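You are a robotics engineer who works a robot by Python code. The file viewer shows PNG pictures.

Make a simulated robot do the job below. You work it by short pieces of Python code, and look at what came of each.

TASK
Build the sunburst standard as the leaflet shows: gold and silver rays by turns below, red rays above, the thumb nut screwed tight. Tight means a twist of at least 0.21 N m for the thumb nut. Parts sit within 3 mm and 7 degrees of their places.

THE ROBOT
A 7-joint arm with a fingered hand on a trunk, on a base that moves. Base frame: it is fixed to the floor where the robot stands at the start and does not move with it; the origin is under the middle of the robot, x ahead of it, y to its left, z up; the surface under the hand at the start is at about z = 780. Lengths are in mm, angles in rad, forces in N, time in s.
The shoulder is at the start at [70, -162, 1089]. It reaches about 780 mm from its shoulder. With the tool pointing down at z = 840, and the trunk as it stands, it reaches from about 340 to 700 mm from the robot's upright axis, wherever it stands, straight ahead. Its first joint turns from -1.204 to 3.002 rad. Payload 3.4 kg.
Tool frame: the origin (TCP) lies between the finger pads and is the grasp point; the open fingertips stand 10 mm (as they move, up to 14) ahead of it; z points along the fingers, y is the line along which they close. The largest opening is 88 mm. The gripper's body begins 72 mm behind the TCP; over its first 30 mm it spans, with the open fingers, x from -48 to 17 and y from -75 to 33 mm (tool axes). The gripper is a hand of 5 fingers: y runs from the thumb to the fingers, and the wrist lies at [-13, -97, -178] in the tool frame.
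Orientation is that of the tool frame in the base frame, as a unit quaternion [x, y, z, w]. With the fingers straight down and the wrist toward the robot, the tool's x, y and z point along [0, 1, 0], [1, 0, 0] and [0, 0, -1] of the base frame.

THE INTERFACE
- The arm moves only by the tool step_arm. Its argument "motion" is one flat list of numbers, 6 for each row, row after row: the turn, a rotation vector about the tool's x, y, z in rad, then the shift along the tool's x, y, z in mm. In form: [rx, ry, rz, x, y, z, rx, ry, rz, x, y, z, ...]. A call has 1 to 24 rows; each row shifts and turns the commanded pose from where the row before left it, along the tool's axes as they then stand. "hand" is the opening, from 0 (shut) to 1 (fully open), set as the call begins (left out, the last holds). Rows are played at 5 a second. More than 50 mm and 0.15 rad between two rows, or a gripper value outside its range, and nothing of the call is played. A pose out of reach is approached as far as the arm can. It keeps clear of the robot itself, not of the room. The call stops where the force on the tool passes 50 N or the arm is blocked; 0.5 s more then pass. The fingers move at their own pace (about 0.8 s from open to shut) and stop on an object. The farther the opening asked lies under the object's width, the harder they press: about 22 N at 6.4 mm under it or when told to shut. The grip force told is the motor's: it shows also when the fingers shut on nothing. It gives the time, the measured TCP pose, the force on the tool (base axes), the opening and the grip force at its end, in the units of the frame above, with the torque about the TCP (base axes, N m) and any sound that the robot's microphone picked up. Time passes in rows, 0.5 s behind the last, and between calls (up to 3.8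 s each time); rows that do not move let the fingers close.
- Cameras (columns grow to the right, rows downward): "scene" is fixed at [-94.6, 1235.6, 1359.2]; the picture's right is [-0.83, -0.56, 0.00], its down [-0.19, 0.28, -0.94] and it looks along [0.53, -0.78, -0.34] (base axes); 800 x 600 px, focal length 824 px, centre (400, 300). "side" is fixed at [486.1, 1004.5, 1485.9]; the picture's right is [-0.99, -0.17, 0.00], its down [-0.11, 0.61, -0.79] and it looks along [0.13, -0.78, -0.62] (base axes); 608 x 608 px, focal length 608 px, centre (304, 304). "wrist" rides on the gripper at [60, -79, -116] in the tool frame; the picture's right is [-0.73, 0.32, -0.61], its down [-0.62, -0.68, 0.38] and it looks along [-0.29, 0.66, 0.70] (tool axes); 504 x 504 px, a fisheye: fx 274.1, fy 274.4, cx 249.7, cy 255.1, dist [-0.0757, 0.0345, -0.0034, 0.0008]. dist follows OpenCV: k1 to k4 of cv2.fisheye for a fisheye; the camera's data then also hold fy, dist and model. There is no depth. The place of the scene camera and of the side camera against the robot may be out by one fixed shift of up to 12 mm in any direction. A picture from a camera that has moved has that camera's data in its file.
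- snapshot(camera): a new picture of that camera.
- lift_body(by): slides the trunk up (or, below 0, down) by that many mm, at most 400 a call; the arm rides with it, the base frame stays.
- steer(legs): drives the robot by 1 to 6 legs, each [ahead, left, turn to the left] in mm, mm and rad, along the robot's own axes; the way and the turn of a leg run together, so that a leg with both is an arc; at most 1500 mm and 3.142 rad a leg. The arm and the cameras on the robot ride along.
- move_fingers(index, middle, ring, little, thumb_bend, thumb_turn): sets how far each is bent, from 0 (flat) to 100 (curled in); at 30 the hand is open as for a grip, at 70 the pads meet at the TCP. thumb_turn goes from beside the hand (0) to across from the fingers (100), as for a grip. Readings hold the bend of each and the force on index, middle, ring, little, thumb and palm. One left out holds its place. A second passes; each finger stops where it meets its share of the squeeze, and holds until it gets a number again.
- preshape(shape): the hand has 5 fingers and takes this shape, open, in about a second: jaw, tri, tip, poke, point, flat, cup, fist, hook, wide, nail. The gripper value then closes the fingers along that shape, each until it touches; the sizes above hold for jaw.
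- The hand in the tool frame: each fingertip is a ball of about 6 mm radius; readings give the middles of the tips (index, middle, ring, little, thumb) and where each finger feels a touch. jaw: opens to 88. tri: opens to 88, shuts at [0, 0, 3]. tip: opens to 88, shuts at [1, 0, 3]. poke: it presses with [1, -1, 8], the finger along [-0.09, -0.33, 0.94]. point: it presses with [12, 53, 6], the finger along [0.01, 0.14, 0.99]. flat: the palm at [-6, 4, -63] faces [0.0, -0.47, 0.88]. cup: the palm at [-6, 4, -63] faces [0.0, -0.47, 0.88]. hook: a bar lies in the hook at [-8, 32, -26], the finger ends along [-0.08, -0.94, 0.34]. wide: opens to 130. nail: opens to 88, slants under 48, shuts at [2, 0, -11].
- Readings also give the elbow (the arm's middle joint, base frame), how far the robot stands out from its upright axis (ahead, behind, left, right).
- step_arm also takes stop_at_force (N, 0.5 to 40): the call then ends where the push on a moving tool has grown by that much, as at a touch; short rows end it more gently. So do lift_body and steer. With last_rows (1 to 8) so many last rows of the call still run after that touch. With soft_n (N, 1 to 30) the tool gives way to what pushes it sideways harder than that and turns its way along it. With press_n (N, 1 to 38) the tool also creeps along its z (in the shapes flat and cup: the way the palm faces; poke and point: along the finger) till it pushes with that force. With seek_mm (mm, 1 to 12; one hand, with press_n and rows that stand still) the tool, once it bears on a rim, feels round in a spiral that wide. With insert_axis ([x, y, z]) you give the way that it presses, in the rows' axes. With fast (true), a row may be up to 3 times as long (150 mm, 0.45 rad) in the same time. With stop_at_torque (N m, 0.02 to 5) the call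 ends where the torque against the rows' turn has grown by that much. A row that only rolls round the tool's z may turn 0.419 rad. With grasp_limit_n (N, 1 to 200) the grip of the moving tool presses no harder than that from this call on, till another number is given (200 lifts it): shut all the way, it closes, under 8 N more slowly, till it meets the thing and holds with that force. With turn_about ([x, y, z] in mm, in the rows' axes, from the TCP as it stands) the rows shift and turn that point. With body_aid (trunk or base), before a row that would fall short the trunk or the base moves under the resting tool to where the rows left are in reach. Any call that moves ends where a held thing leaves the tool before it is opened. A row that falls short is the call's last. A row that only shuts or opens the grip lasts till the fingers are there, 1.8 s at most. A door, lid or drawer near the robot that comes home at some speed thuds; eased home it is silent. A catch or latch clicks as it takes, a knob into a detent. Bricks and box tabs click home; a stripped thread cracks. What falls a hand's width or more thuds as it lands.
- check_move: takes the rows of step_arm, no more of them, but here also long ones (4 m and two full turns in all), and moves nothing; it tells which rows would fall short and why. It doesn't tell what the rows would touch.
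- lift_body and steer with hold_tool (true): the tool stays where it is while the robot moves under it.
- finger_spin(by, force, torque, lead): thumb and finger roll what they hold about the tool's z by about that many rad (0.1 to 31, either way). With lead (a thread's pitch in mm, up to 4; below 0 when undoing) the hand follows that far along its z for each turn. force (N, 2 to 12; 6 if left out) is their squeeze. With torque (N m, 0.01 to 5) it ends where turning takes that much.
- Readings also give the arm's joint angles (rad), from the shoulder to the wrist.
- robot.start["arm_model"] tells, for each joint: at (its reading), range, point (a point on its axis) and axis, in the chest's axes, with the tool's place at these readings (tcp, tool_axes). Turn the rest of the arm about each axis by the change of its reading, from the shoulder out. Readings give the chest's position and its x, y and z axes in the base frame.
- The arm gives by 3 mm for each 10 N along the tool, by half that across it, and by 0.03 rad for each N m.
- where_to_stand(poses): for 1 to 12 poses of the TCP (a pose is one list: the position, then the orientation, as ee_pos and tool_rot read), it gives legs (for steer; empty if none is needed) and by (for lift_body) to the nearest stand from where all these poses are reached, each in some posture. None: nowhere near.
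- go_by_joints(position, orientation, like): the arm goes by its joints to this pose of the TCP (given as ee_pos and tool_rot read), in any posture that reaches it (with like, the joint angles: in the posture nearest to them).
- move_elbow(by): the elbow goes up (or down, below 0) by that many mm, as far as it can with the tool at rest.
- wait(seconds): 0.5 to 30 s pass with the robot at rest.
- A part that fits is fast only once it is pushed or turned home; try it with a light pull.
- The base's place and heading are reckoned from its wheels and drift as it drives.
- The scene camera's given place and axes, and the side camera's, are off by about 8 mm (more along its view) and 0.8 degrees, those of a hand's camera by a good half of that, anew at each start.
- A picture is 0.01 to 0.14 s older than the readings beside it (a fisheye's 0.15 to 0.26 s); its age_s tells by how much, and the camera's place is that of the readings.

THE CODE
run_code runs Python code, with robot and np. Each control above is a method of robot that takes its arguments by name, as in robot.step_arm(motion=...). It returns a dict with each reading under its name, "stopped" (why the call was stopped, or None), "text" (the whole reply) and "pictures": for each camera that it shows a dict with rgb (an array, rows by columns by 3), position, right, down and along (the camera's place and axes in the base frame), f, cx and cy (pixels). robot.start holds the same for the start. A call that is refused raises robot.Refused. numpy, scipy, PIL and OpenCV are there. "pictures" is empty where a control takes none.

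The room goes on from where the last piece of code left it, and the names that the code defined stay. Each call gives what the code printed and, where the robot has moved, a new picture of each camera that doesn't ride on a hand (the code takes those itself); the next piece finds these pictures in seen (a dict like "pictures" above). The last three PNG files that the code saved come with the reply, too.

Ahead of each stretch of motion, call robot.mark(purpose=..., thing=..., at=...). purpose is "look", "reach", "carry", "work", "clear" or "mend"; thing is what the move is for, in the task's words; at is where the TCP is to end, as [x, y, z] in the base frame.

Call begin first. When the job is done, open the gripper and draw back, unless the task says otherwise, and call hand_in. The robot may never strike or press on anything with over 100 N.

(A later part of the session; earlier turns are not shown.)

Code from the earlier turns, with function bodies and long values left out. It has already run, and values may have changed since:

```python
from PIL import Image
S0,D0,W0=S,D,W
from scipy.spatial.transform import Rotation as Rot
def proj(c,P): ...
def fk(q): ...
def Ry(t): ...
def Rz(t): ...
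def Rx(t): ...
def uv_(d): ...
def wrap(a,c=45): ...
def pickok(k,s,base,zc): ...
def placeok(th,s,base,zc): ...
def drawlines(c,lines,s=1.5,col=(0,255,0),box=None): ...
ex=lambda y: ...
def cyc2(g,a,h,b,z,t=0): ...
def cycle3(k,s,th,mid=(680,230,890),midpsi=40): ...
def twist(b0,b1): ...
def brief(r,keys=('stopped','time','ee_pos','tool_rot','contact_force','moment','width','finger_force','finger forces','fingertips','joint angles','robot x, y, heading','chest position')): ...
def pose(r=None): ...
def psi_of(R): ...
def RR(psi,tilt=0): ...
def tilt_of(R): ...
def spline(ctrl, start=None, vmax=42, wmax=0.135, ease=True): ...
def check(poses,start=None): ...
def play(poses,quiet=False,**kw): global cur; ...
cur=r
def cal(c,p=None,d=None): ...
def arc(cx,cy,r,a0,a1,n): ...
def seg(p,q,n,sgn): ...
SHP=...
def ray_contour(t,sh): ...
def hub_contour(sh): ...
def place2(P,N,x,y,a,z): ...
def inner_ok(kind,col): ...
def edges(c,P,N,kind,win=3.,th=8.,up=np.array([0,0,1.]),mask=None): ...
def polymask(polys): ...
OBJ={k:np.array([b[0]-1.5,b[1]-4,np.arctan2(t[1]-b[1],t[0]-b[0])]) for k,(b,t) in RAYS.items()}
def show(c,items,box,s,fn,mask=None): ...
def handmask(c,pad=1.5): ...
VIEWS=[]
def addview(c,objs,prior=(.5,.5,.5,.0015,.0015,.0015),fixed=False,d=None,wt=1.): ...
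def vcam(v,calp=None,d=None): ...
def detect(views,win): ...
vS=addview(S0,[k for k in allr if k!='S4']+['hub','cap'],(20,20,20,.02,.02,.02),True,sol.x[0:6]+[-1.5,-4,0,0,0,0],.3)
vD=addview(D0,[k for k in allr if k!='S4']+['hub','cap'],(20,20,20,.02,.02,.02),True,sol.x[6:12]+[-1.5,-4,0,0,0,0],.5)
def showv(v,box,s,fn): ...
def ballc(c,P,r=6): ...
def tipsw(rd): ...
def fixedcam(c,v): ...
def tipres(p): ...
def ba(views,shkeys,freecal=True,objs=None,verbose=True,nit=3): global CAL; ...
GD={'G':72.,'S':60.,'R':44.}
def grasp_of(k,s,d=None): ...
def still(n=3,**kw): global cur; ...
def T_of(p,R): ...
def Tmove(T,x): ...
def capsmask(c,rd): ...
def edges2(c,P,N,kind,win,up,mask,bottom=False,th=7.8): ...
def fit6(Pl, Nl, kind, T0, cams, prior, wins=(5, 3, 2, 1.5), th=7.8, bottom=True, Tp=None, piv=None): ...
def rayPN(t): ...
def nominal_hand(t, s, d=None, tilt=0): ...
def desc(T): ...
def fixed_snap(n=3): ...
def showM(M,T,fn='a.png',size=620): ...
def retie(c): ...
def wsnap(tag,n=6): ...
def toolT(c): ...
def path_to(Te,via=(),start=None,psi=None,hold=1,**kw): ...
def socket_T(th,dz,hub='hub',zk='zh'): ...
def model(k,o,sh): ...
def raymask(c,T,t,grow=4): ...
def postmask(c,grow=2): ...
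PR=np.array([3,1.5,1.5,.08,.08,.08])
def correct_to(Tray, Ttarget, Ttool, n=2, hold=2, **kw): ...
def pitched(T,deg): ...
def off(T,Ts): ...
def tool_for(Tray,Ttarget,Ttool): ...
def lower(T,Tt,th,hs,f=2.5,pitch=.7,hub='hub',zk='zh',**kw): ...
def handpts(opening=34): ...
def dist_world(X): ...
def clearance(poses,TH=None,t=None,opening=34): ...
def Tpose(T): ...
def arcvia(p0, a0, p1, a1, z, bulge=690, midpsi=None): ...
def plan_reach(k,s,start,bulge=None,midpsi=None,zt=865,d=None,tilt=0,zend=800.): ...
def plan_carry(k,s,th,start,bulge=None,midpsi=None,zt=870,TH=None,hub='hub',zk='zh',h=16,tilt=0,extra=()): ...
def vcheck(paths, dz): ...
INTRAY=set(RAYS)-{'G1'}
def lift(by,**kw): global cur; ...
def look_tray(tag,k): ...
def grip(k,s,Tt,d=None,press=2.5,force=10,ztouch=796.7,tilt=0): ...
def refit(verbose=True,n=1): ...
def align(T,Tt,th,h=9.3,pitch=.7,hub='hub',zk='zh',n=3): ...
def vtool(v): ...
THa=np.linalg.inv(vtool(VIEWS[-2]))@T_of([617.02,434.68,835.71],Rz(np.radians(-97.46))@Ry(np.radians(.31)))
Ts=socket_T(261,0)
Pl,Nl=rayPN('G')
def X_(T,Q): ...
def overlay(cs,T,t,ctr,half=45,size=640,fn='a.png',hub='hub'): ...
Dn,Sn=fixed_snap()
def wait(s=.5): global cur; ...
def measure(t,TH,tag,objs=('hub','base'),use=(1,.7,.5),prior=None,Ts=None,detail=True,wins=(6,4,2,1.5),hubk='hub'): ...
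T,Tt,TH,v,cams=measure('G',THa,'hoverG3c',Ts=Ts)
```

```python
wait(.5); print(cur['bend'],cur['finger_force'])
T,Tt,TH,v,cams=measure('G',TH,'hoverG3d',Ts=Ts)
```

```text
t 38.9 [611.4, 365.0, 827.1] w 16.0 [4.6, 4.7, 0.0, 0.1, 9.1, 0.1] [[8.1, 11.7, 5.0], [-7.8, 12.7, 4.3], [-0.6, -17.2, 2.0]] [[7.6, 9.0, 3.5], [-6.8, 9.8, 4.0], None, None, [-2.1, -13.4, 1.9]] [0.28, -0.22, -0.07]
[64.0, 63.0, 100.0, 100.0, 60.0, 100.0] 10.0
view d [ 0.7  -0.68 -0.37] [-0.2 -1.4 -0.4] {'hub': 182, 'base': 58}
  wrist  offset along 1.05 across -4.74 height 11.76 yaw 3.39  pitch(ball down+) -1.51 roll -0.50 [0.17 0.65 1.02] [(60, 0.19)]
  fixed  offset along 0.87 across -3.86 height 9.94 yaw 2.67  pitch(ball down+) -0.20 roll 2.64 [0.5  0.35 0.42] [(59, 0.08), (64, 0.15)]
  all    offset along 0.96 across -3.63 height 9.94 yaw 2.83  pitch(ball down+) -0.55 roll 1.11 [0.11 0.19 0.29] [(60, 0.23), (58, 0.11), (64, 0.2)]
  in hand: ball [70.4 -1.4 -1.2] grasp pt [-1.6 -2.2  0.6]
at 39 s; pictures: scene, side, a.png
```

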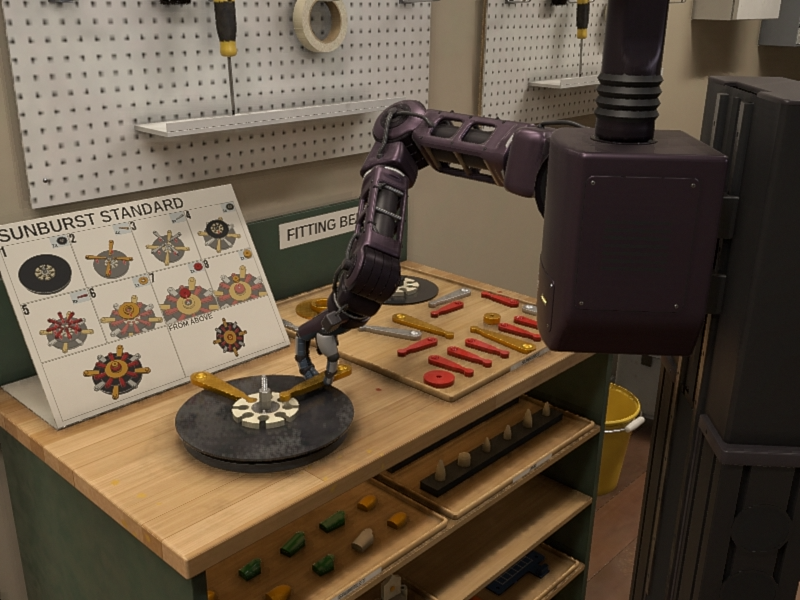

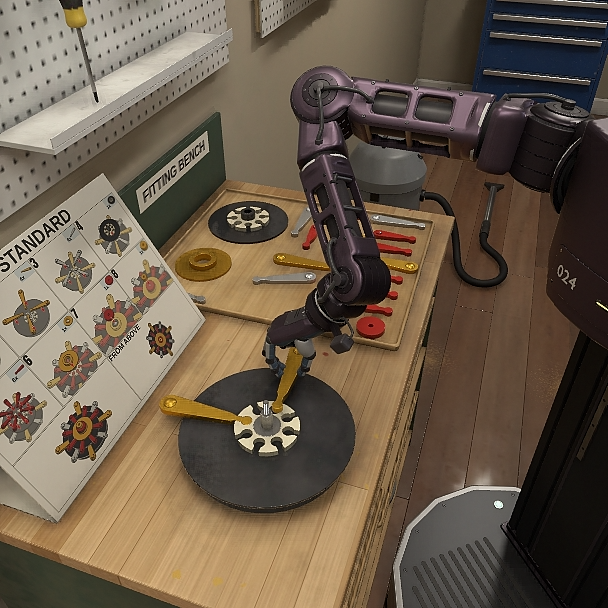

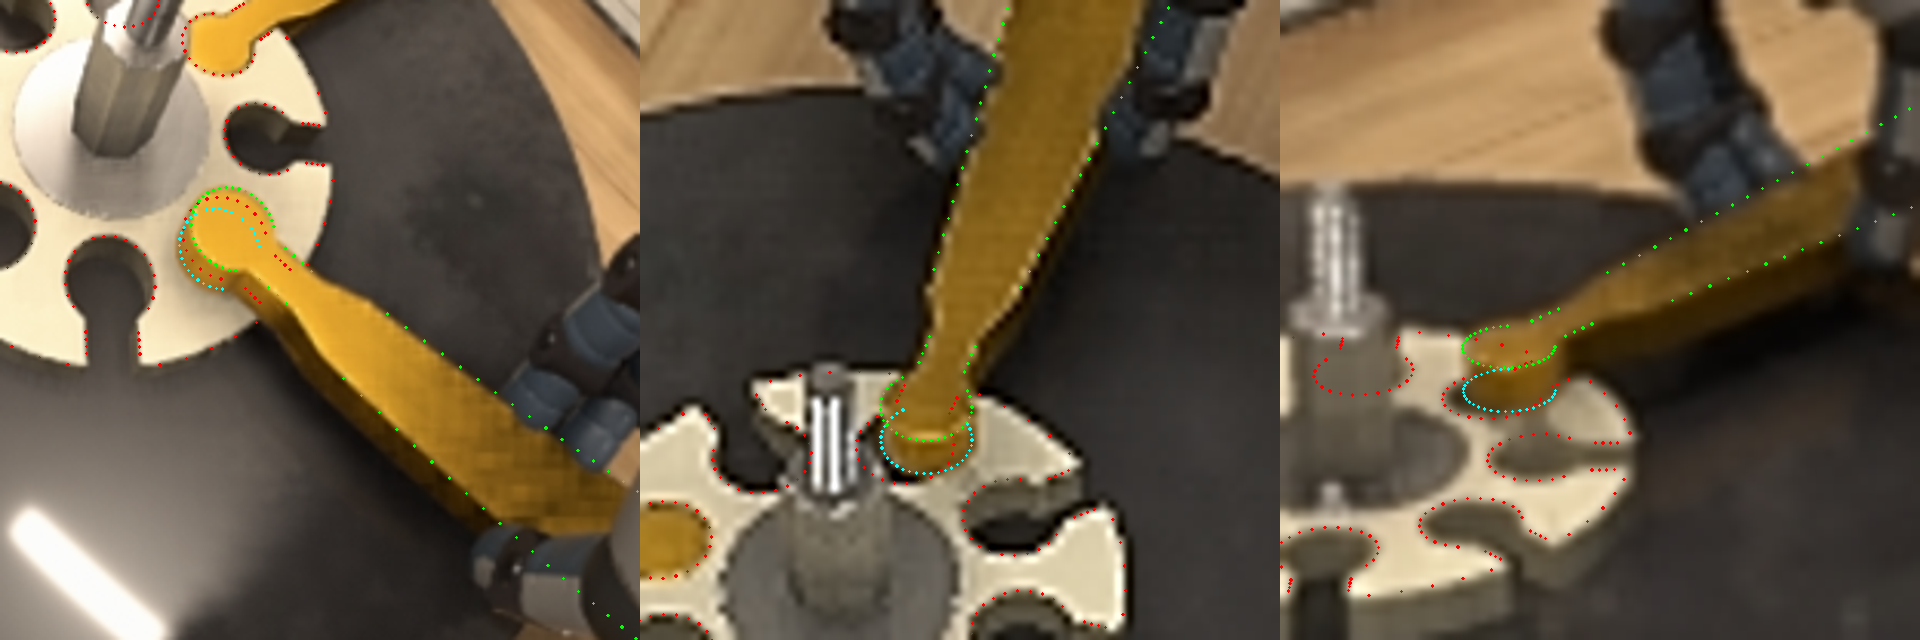

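```python
wait(.6); print(cur['bend'],cur['finger_force'])
T,Tt,TH,v,cams=measure('G',TH,'hoverG3e',Ts=Ts)
```

```text
t 39.5 [611.4, 365.1, 827.1] w 15.7 [4.9, 4.6, 0.0, 0.0, 9.5, 0.1] [[8.1, 11.7, 5.0], [-7.8, 12.7, 4.3], [-0.6, -17.2, 2.0]] [[7.2, 8.6, 3.3], [-7.1, 10.1, 4.0], None, None, [-1.1, -12.4, 2.9]] [0.17, -0.08, -0.23]
[64.0, 63.0, 100.0, 100.0, 60.0, 100.0] 9.7
view d [ 0.7  -0.77 -0.37] [-0.2 -1.4 -0.4] {'hub': 179, 'base': 57}
  wrist  offset along 0.97 across -4.53 height 11.46 yaw 3.22  pitch(ball down+) -1.43 roll -0.63 [0.17 0.64 0.99] [(61, 0.24)]
  fixed  offset along 0.87 across -3.51 height 9.84 yaw 2.41  pitch(ball down+) -0.21 roll 2.51 [0.5  0.35 0.43] [(58, 0.09), (62, 0.18)]
  all    offset along 0.69 across -3.67 height 10.09 yaw 2.76  pitch(ball down+) -0.53 roll 1.17 [0.13 0.19 0.3 ] [(60, 0.27), (57, 0.11), (62, 0.23)]
  in hand: ball [70.6 -1.4 -1.3] grasp pt [-1.3 -2.3  0.5]
at 39 s; pictures: scene, side, a.png
```

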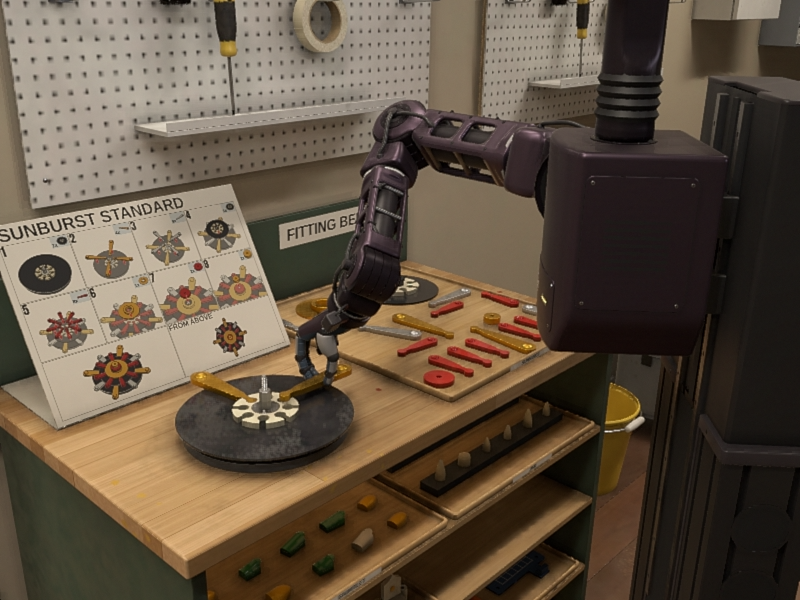

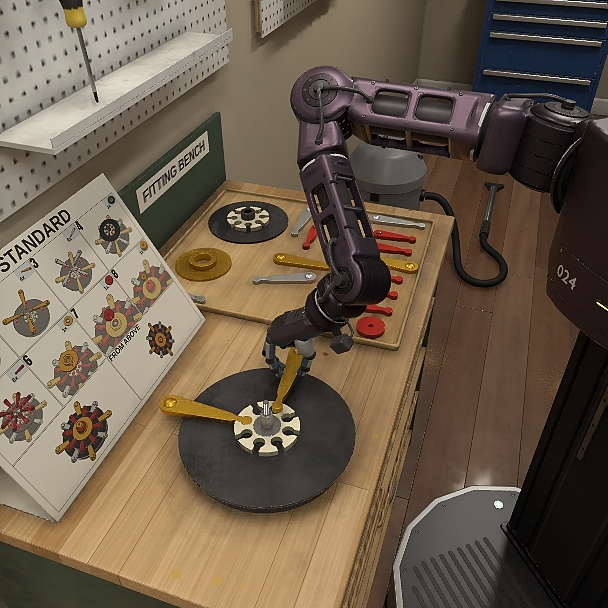

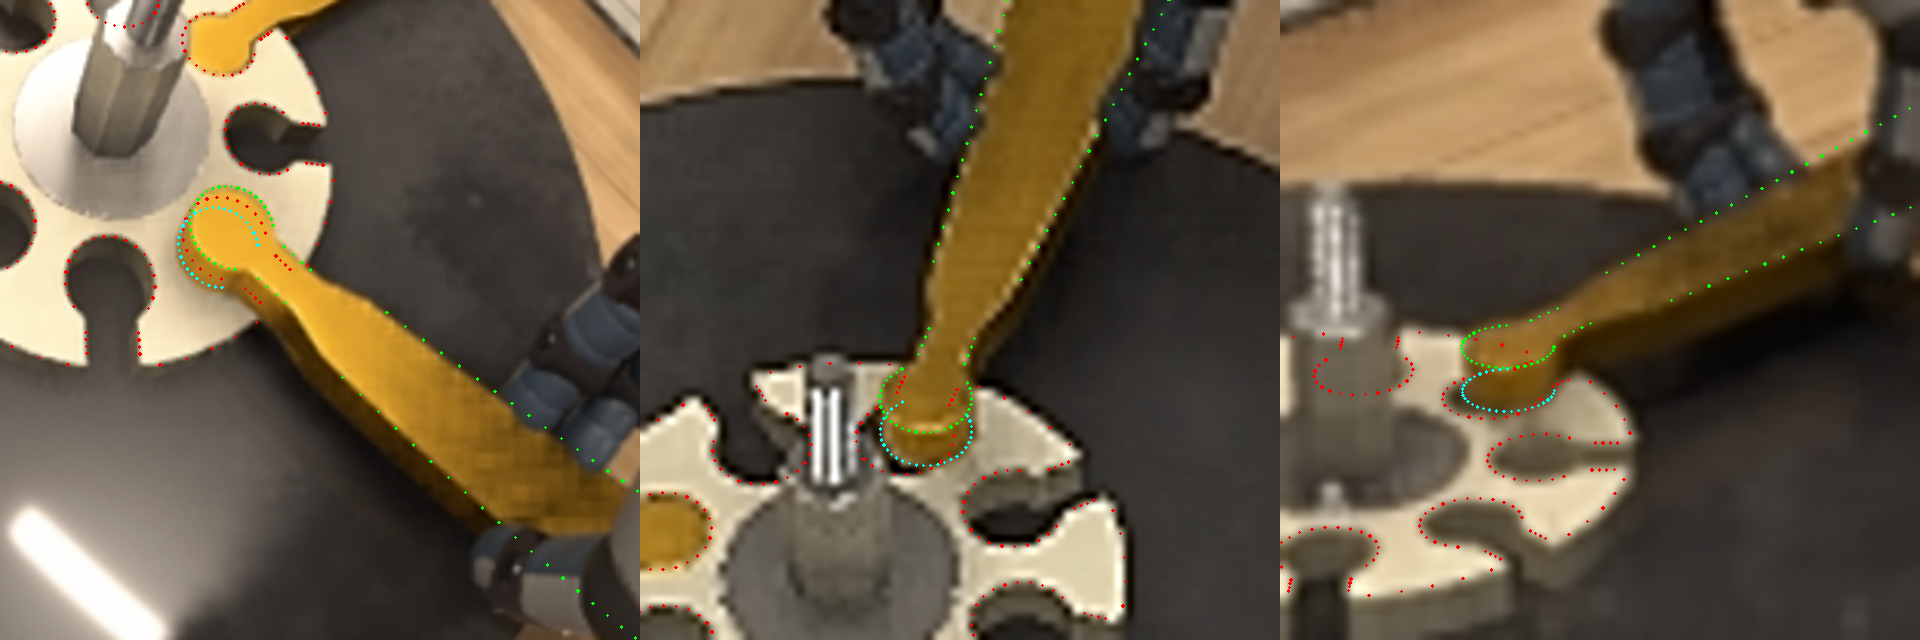

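```python
def offv(T,Ts): return (np.linalg.inv(Ts)@T)[:3,3]
def align(T,Tt,th,h=9.3,pitch=.7,hub='hub',zk='zh',roll=.5):
    p,R=pose(); Tg=pitched(socket_T(th,h,hub,zk),pitch)@T_of(np.zeros(3),Rx(np.arcsin(T[2,1])*(1-roll)))
    pe,Re=tool_for(T,Tg,Tt); w=Rot.from_matrix(R.T@Re).as_rotvec()
    st_=((.6,.35),(1,.75),(1,1)) if abs(pe[2]-p[2])>3 else ((.6,.5),(1,1))
    P=[(p+(pe-p)*[a,a,b],R@Rot.from_rotvec(w*a).as_matrix()) for a,b in st_]
    P+=[P[-1]]; c_=check(P)
    if c_: print('SHORT',c_); return None
    return play(P)
def lower(T,Tt,th,hs,f=2.5,pitch=.7,hub='hub',zk='zh',**kw):
    P=[tool_for(T,pitched(socket_T(th,h,hub,zk),pitch)@T_of(np.zeros(3),Rx(np.arcsin(T[2,1]))),Tt) for h in hs]
    return play(P+[P[-1]],stop_at_force=f,**kw)
r=align(T,Tt,261)
T,Tt,TH,v,cams=measure('G',TH,'hoverG3f',Ts=Ts)
if np.hypot(*offv(T,Ts)[:2])<0.9:
    r=lower(T,Tt,261,[min(9.,offv(T,Ts)[2]),7.5,5.5,3,1,-0.3]); print(r['finger forces'],r.get('touch'))
    T,Tt,TH2,v,cams=measure('G',TH,'downG3',Ts=Ts)
```

```text
t 40.5 pos [611.1 364.7 828.6] psi -8.78 err [-0.7 -0.9  0.8] [-0.22 -0.13 -0.32] F [1.3, 0.0, 1.2] w 15.5 q [ 1.75  0.78 -2.4   2.25  0.71 -1.41  2.38] zc 1147.8 stopped: None
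view d [ 0.7  -0.64 -1.01] [-0.2 -0.3 -0.5] {'hub': 184, 'base': 50}
  wrist  offset along 0.83 across 0.07 height 10.72 yaw -0.82 0 pitch(ball down+) -0.13 roll -0.85 [0.18 0.67 1.04] [(60, 0.16)]
  fixed  offset along 0.57 across 1.36 height 9.06 yaw -1.74 2 pitch(ball down+) 1.43 roll 1.39 [0.49 0.36 0.43] [(59, 0.09), (61, 0.12)]
  all    offset along 0.53 across 1.01 height 9.20 yaw -1.30 8 pitch(ball down+) 1.05 roll 0.85 [0.13 0.2  0.29] [(59, 0.18), (58, 0.15), (63, 0.17)]
  in hand: ball [70.9 -0.1 -1.4] grasp pt [-1.  -2.3  0.2]
at 41 s; pictures: scene, side, a.png
```

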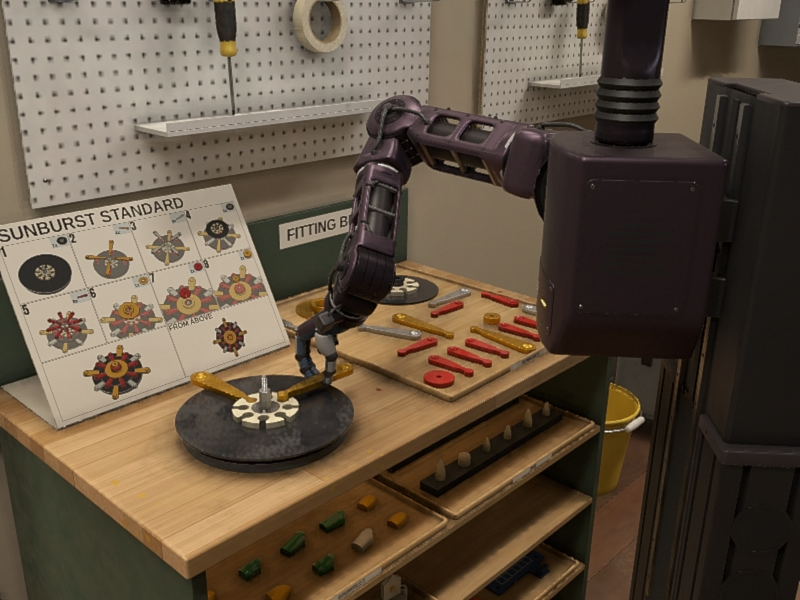

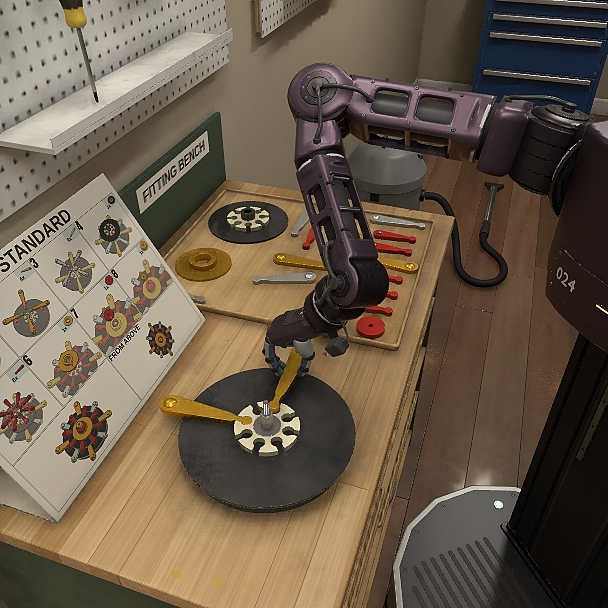

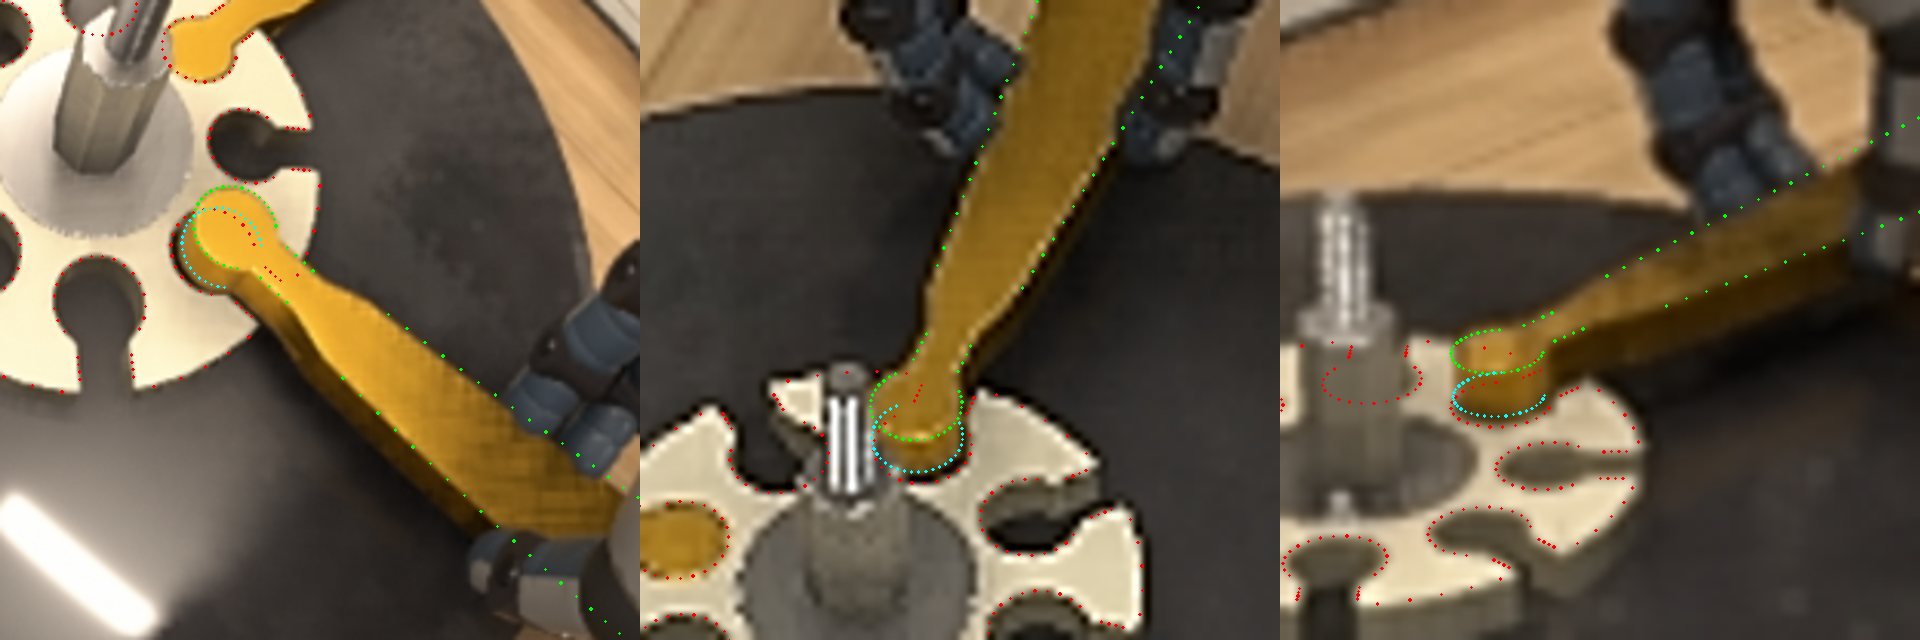

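```python
r=lower(T,Tt,261,[9.,8.2,6.5,4.5,2,-0.3],pitch=1.); print(r['finger forces'],r.get('touch'))
T,Tt,TH2,v,cams=measure('G',TH,'downG3',Ts=Ts)
```

```text
t 42.1 pos [612.3 365.5 819.1] psi -7.56 err [0.5 0.4 0.1] [-0.02  0.19 -0.08] F [-0.9, 1.2, -0.6] w 15.5 q [ 1.72  0.78 -2.4   2.23  0.68 -1.39  2.37] zc 1147.9 stopped: None
[5.0, 4.6, 0.0, 0.0, 9.6, 0.1] [[6.9, 9.4, 3.9], [-6.4, 10.5, 3.7], None, None, [-0.6, -12.8, 2.8]]
view d [ 0.32 -1.03  0.07] [-0.9 -1.6  0. ] {'hub': 180, 'base': 56}
  wrist  offset along 0.36 across -0.53 height 2.87 yaw 0.51  pitch(ball down+) -0.47 roll -0.26 [0.17 0.66 1.05] [(60, 0.16)]
  fixed  offset along 0.35 across 0.11 height 1.52 yaw 0.11  pitch(ball down+) -0.30 roll -1.24 [0.53 0.39 0.47] [(54, 0.13), (51, 0.18)]
  all    offset along 0.31 across 0.10 height 1.79 yaw 0.13  pitch(ball down+) -0.12 roll -0.89 [0.12 0.24 0.35] [(60, 0.26), (55, 0.12), (47, 0.29)]
  in hand: ball [70.6 -0.4 -2.3] grasp pt [-1.3 -2.3  0.8]
at 42 s; pictures: scene, side, a.png
```

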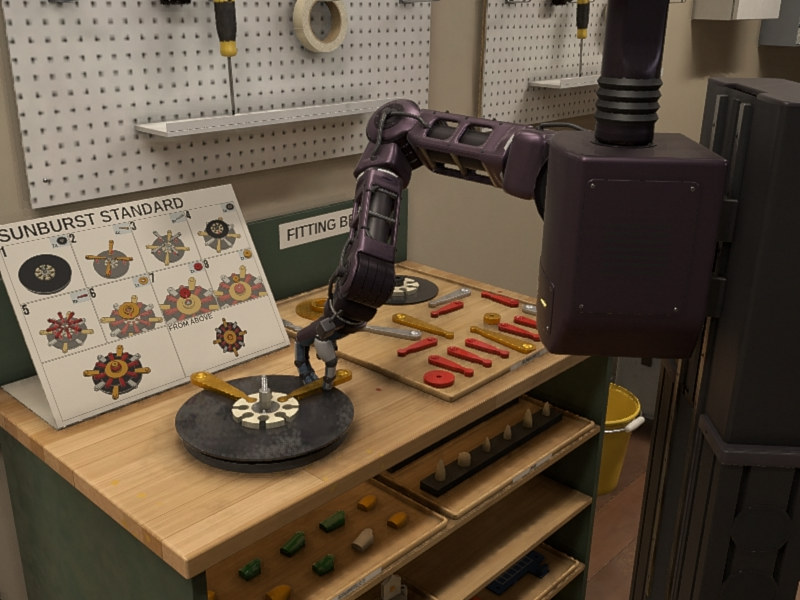

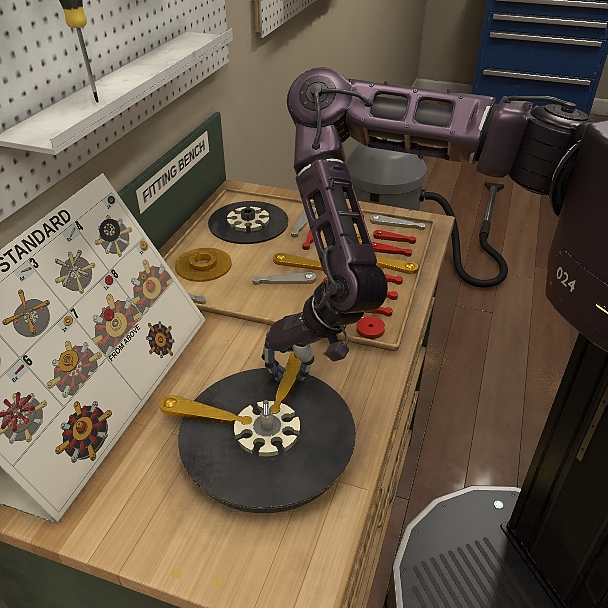

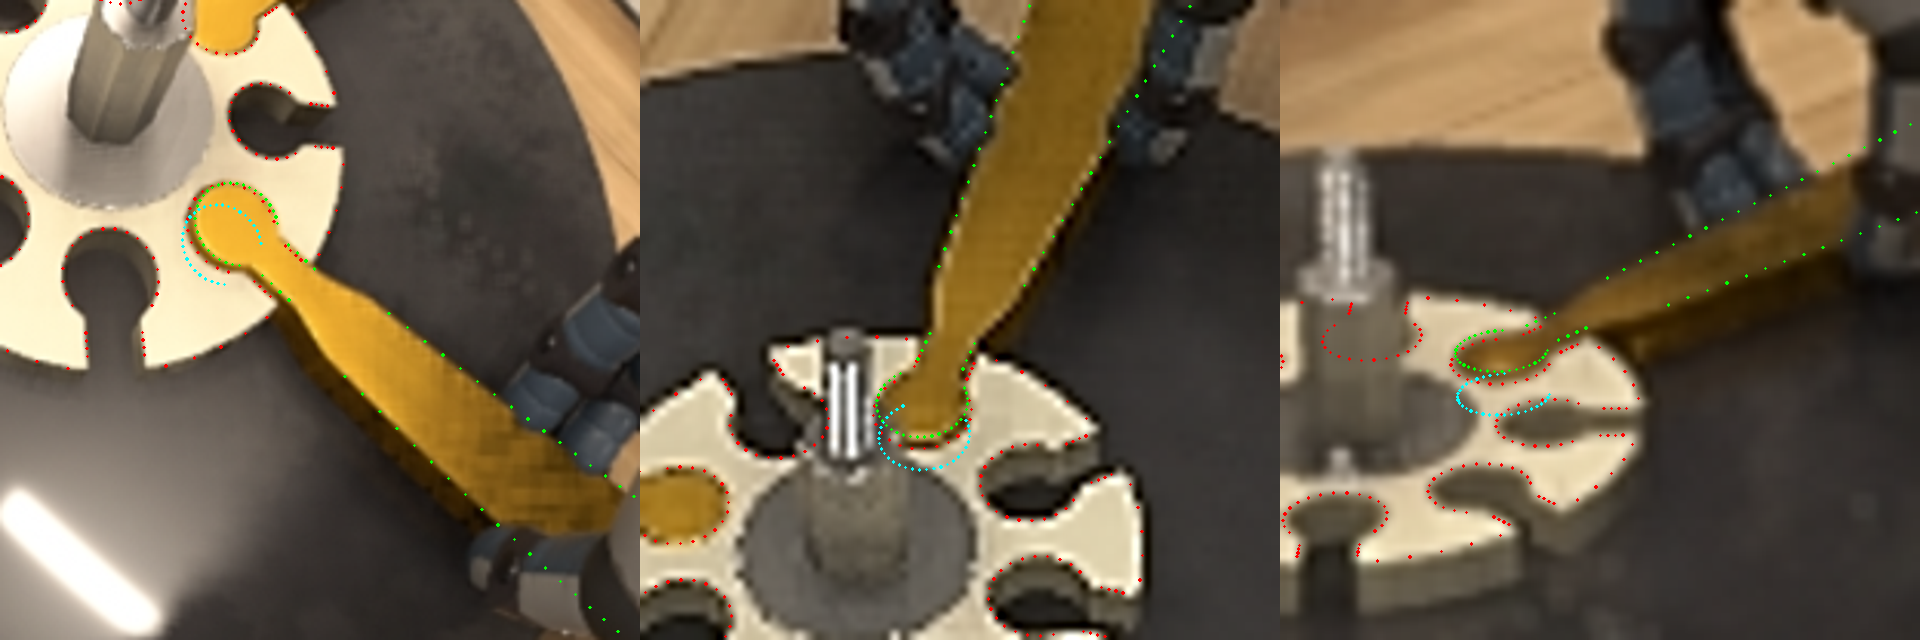

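```python
p,R=pose(); robot.mark(purpose='clear',thing='gold ray',at=[float(p[0]),float(p[1]),870.])
r=still(2,hand=0.36)
T,Tt,TH2,v,cams=measure('G',TH2,'relG3',Ts=Ts)
def plan_carry(k,s,th,start,bulge=None,midpsi=None,zt=870,TH=None,hub='hub',zk='zh',h=15,tilt=0,extra=(),out=12):
    TH=nominal_hand(k[0],s,None,tilt) if TH is None else TH; Te=socket_T(th,h,hub,zk)@np.linalg.inv(TH); p0,R0_=start; a0=wrap(psi_of(R0_)); a=wrap(psi_of(Te[:3,:3])); pe=Te[:3,3]
    lift=[(p0+[0,0,z],R0_) for z in (6,)]
    via=[(p0[0],p0[1],min(zt,870)-15,a0,tilt)]+[(*v,tilt) for v in extra]
    if bulge: via+=[(*v,tilt) for v in arcvia(p0,a0,pe,a,zt+5,bulge,midpsi)]
    o=out*uv_(th); via.append((pe[0]+o[0],pe[1]+o[1],zt+5,a,tilt))
    return lift+path_to(Te,via,lift[-1],psi=a,hold=2)
def nominal_hand(t,s,d=None,tilt=0):
    d=d or GD[t]; R=RR(0,tilt); a=np.radians(87.5*s-180); Rr=Rz(a)
    return np.linalg.inv(T_of(np.zeros(3),R))@T_of(np.array([-1.5,0,-1.0])-d*Rr[:,0],Rr)
print(nominal_hand('G',1)[:3,3],nominal_hand('G',-1)[:3,3])
p,R=pose()
for dz in (0,50):
    st_=(p+[0,0,dz],R); A=plan_reach('G4',-1,st_)
    for bulge in (None,600):
        B=plan_carry('G4',-1,171,A[-1],bulge=bulge)
        print(dz,bulge,len(A),len(B),vcheck([A,B],dz),clearance(A),clearance(B,nominal_hand('G',-1),'G'))
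```

```text
t 43.5 [612.3, 365.4, 819.3] F [-0.7, -0.1, -0.4] M [0.0, 0.0, -0.01] w 30.7 grip 0.1 [0.0, 0.0, 0.0, 0.1, 0.0, 0.0] tips [[8.2, 22.5, 4.4], [-6.9, 21.7, 3.2], [0.3, -23.0, 2.5]] touch None None {'mean force': [-0.2, 0.11, 0.19]}
view d [ 0.43 -1.04 -0.57] [-0.4 -1.5  0.1] {'hub': 179, 'base': 54}
  wrist  offset along 0.05 across -1.93 height 3.97 yaw 0.88  pitch(ball down+) -2.02 roll -0.47 [0.16 0.58 0.92] [(71, 0.22)]
  fixed  offset along 1.04 across 0.33 height 0.08 yaw -0.01  pitch(ball down+) -0.14 roll 0.47 [0.52 0.4  0.5 ] [(61, 0.08), (49, 0.14)]
  all    offset along 0.39 across -0.05 height 0.49 yaw 0.12  pitch(ball down+) -0.36 roll 0.19 [0.12 0.25 0.39] [(71, 0.17), (62, 0.13), (50, 0.18)]
  in hand: ball [70.6 -0.7 -1.4] grasp pt [-1.3 -2.6  1.9]
[71.93147195  1.64059589  1.        ] [-71.93147195   1.64059589   1.        ]
0 None 13 17 row 3, 4, 5, 6, 7, 18, 19 (row 3: joint 3, 4 at its end (1 is at the shoulder); short by 30.0 mm and 0.105 rad; another posture of the arm reaches the {'post': 87, 'leaflet': 165, 'wall': 315, 'disc': 232} {'post': 15, 'leaflet': 227, 'wall': 359, 'disc': 202}
0 600 13 18 row 3, 4, 5, 6, 7, 22, 23, 24 (row 3: joint 3, 4 at its end (1 is at the shoulder); short by 30.0 mm and 0.105 rad; another posture of the arm reaches {'post': 87, 'leaflet': 165, 'wall': 315, 'disc': 232} {'post': 15, 'leaflet': 158, 'wall': 301, 'disc': 201}
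50 None 13 17  {'post': 96, 'leaflet': 182, 'wall': 316, 'disc': 232} {'post': 15, 'leaflet': 227, 'wall': 359, 'disc': 202}
50 600 13 18 row 21, 22, 23, 24 (row 21: joint 1, 2 at its end (1 is at the shoulder); short by 29.0 mm and 0.0 rad; another posture of the arm reaches the last po {'post': 96, 'leaflet': 182, 'wall': 316, 'disc': 232} {'post': 15, 'leaflet': 158, 'wall': 301, 'disc': 201}
at 44 s; pictures: scene, side, a.png
```

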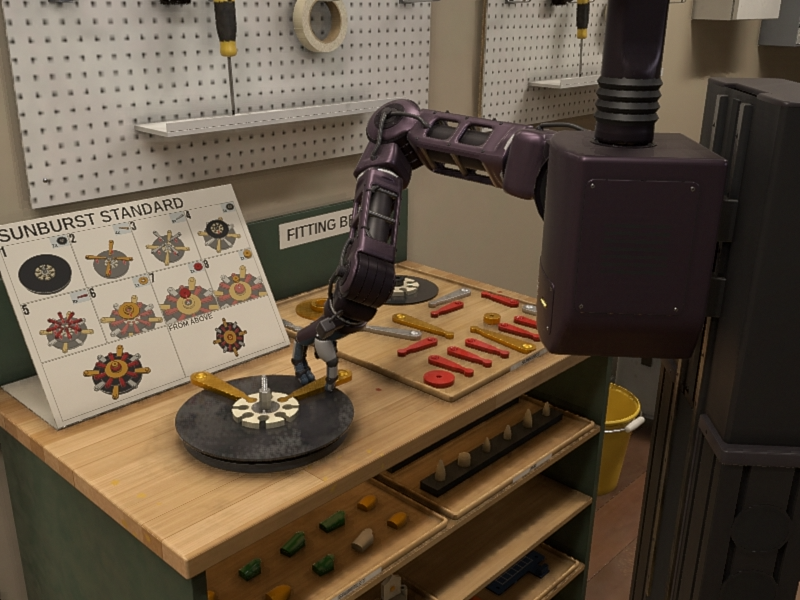

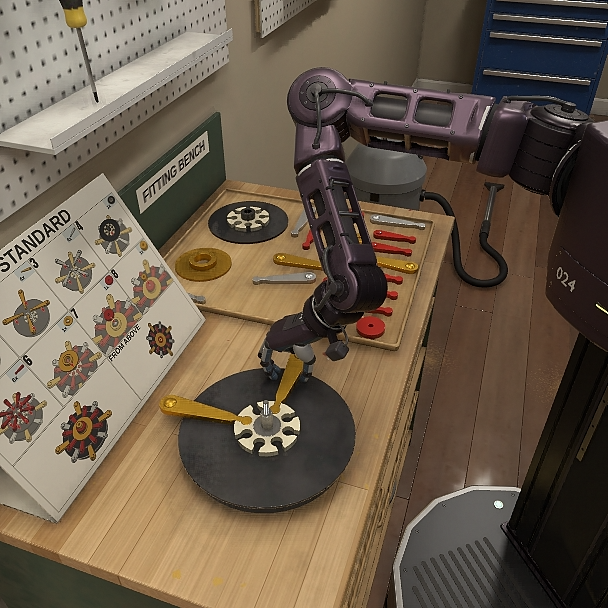

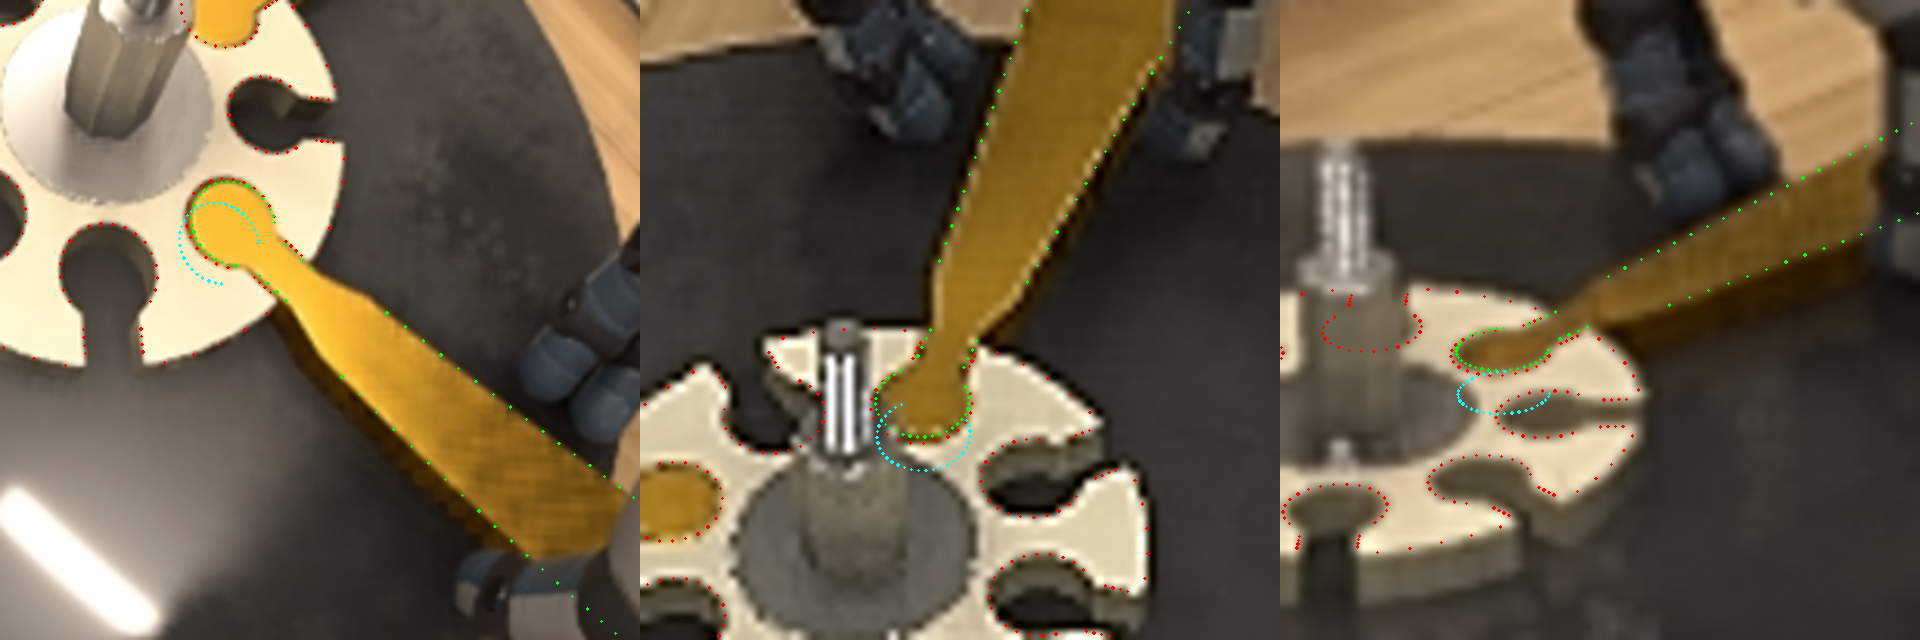

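```python
lift(55)
k,s='G4',-1
A=plan_reach(k,s,pose(),zend=802); A+=[A[-1]]; c_=check(A); print(len(A),c_,clearance(A))
assert not c_
g,a=grasp_of(k,s); robot.mark(purpose='reach',thing='gold ray',at=[float(g[0]),float(g[1]),797.])
r=play(A)
v,Tt=look_tray('atG4',k); print(Tt[:3,3],g,a)
st_=(np.r_[g,797],RR(a))
for th in (171,81):
  for bulge in (None,600,690):
    B=plan_carry(k,s,th,st_,bulge=bulge,zt=870 if th==171 else 895); print(th,bulge,len(B),check(B)[:100],clearance(B,nominal_hand('G',s),'G'))
```

```text
lift [611.0, 363.9, 873.1] [147.0, 346.1, 1204.0] None
14  {'post': 98, 'leaflet': 184, 'wall': 317, 'disc': 232}
t 48.2 pos [476.7   1.4 800.8] psi 73.56 err [ 0.3  0.1 -1.2] [ 0.29 -0.39  0.29] F [0.1, 0.1, 0.6] w 30.7 q [ 0.88  1.83 -2.24  1.6   0.29  0.67  0.42] zc 1204.3 stopped: None
view d [ 0.11 -0.01  1.03] [ 0.8 -1.6 -0.2] {'R4': 61, 'G4': 51, 'R7': 25, 'R3': 22, 'R5': 49, 'R2': 43, 'R1': 69}
[477.00470331   1.46390934 802.00607376] [476.42728983   1.27199814] 73.26777392737029
171 None 17  {'post': 15, 'leaflet': 227, 'wall': 359, 'disc': 202}
171 600 18  {'post': 15, 'leaflet': 158, 'wall': 301, 'disc': 201}
171 690 19  {'post': 11, 'leaflet': 99, 'wall': 236, 'disc': 190}
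81 None 20  {'post': 0, 'leaflet': 168, 'wall': 315, 'disc': 202}
81 600 21  {'post': 0, 'leaflet': 168, 'wall': 304, 'disc': 201}
81 690 21  {'post': 5, 'leaflet': 122, 'wall': 239, 'disc': 186}
at 48 s; pictures: scene, side, a.png
```

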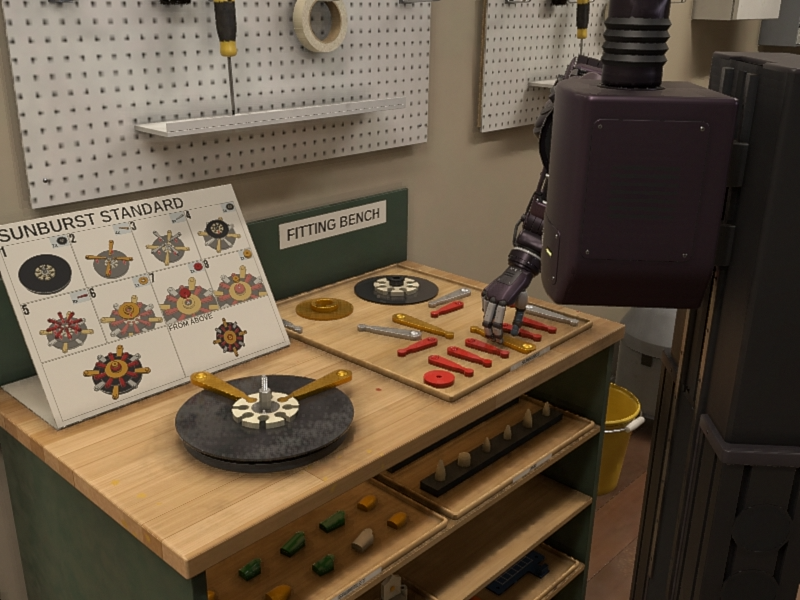

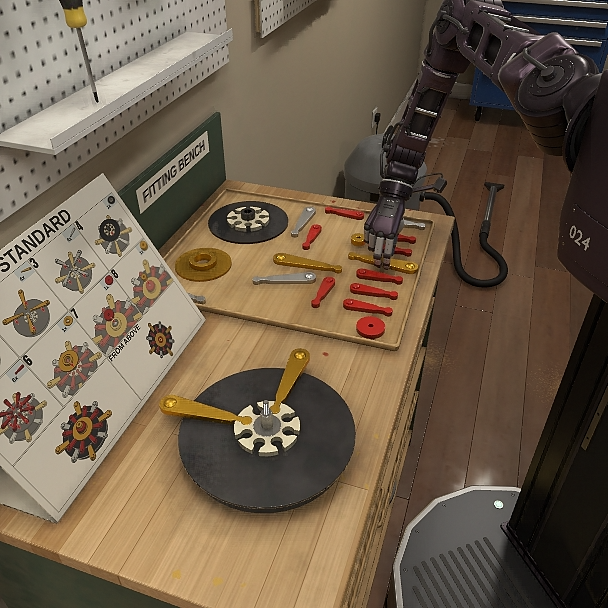

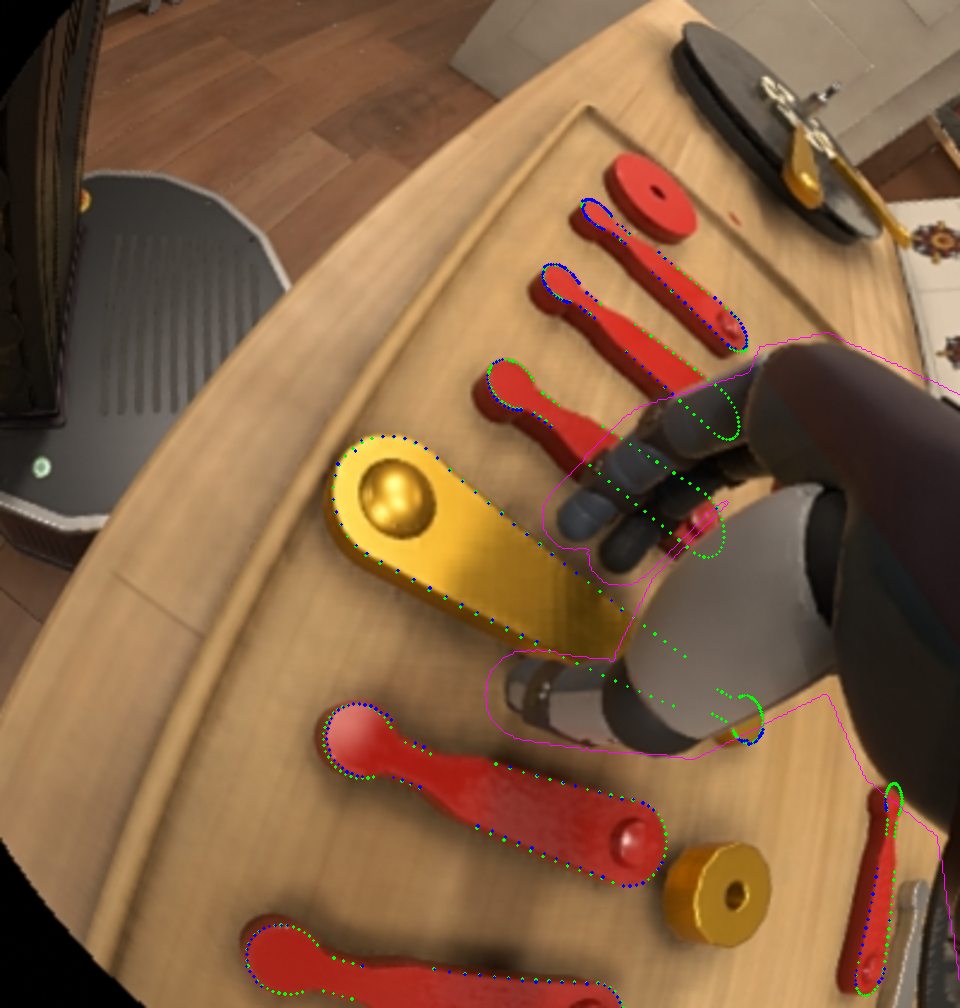

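```python
r=grip(k,s,Tt)
assert 12<r['width']<24 and r['finger forces'][4]>6
INTRAY.discard(k)
th=171; Ts=socket_T(th,0)
# placed rays as landmarks
def add_placed(name,T): OBJ[name]=np.array([T[0,3],T[1,3],np.arctan2(T[1,0],T[0,0])])
_model2=model
def model(k,o,sh):
    if k[0]=='p': return (*place2(*ray_contour(k[1],sh),*o,sh['zh']+(0 if k[1]!='R' else sh.get('dz2',0))),k[1])
    return _model2(k,o,sh)
add_placed('pG261',socket_T(261,0)); add_placed('pG351',socket_T(-9,0)@T_of(np.zeros(3),Rz(np.radians(1.4))))
B=plan_carry(k,s,th,pose()); c_=check(B); print(len(B),c_,clearance(B,nominal_hand('G',s),'G'))
if not c_:
    robot.mark(purpose='carry',thing='gold ray',at=[float(B[-1][0][0]),float(B[-1][0][1]),819.])
    r=play(B); print(r['finger forces'],r.get('touch'))
    T,Tt,TH,v,cams=measure('G',nominal_hand('G',s),'hoverG4',Ts=Ts); showv(v,np.array((0,60,450,500)),2.4,'b.png')
```

```text
t 50.6 [478.2, 3.4, 796.5] F [0.1, 0.9, 0.0] M [0.0, -0.01, 0.0] w 30.5 grip 0.1 [0.0, 0.0, 0.0, 0.0, 0.0, 0.0] tips [[8.2, 22.5, 4.4], [-7.9, 22.3, 3.2], [0.3, -23.0, 2.5]] touch None None {'mean force': [-0.11, -0.11, 0.84]}
t 52.4 [478.2, 3.8, 796.4] F [-0.5, 0.5, 1.9] M [0.03, 0.03, 0.03] w 16.7 grip 9.5 [8.1, 4.4, 0.0, 0.1, 10.1, 0.1] tips [[7.2, 13.6, 3.7], [-6.9, 15.0, 3.3], [0.1, -16.2, 2.5]] touch [[6.7, 12.8, 4.9], [-7.5, 11.2, 3.3], None, None, [-0.7, -11.6, 2.6]] None {'mean force': [-0.11, 0.98, 2.82]}
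17  {'post': 15, 'leaflet': 226, 'wall': 357, 'disc': 201}
t 56.4 pos [526.1 481.8 831.8] psi 78.18 err [ 1.  -1.6 -1.2] [ 0.    0.   -0.14] F [-0.2, 0.0, -0.5] w 16.8 q [ 0.31  0.68 -0.73  2.1   0.7  -1.16  0.05] zc 1205.4 stopped: None
[5.9, 3.8, 0.1, 0.0, 9.7, 0.0] [[7.1, 10.6, 4.2], [-7.0, 11.1, 3.3], None, None, [0.5, -11.4, 3.2]]
view d [ 0.9  -0.55 -0.06] [-0.1 -0.6 -0.2] {'hub': 114, 'base': 33}
  wrist  offset along -0.95 across -1.51 height 13.94 yaw 2.12  pitch(ball down+) -0.24 roll 2.75 [0.14 0.22 0.27] [(50, 0.14)]
  fixed  offset along -1.13 across -0.66 height 14.05 yaw 2.15  pitch(ball down+) -0.68 roll 2.87 [0.32 0.51 0.6 ] [(65, 0.15), (52, 0.13)]
  all    offset along -0.92 across -1.15 height 14.52 yaw 1.96  pitch(ball down+) -0.52 roll 2.97 [0.12 0.17 0.19] [(52, 0.22), (65, 0.17), (52, 0.19)]
  in hand: ball [-70.4   4.7   0.3] grasp pt [ 1.3 -1.1  0.9]
at 56 s; pictures: scene, side, a.png, b.png
```

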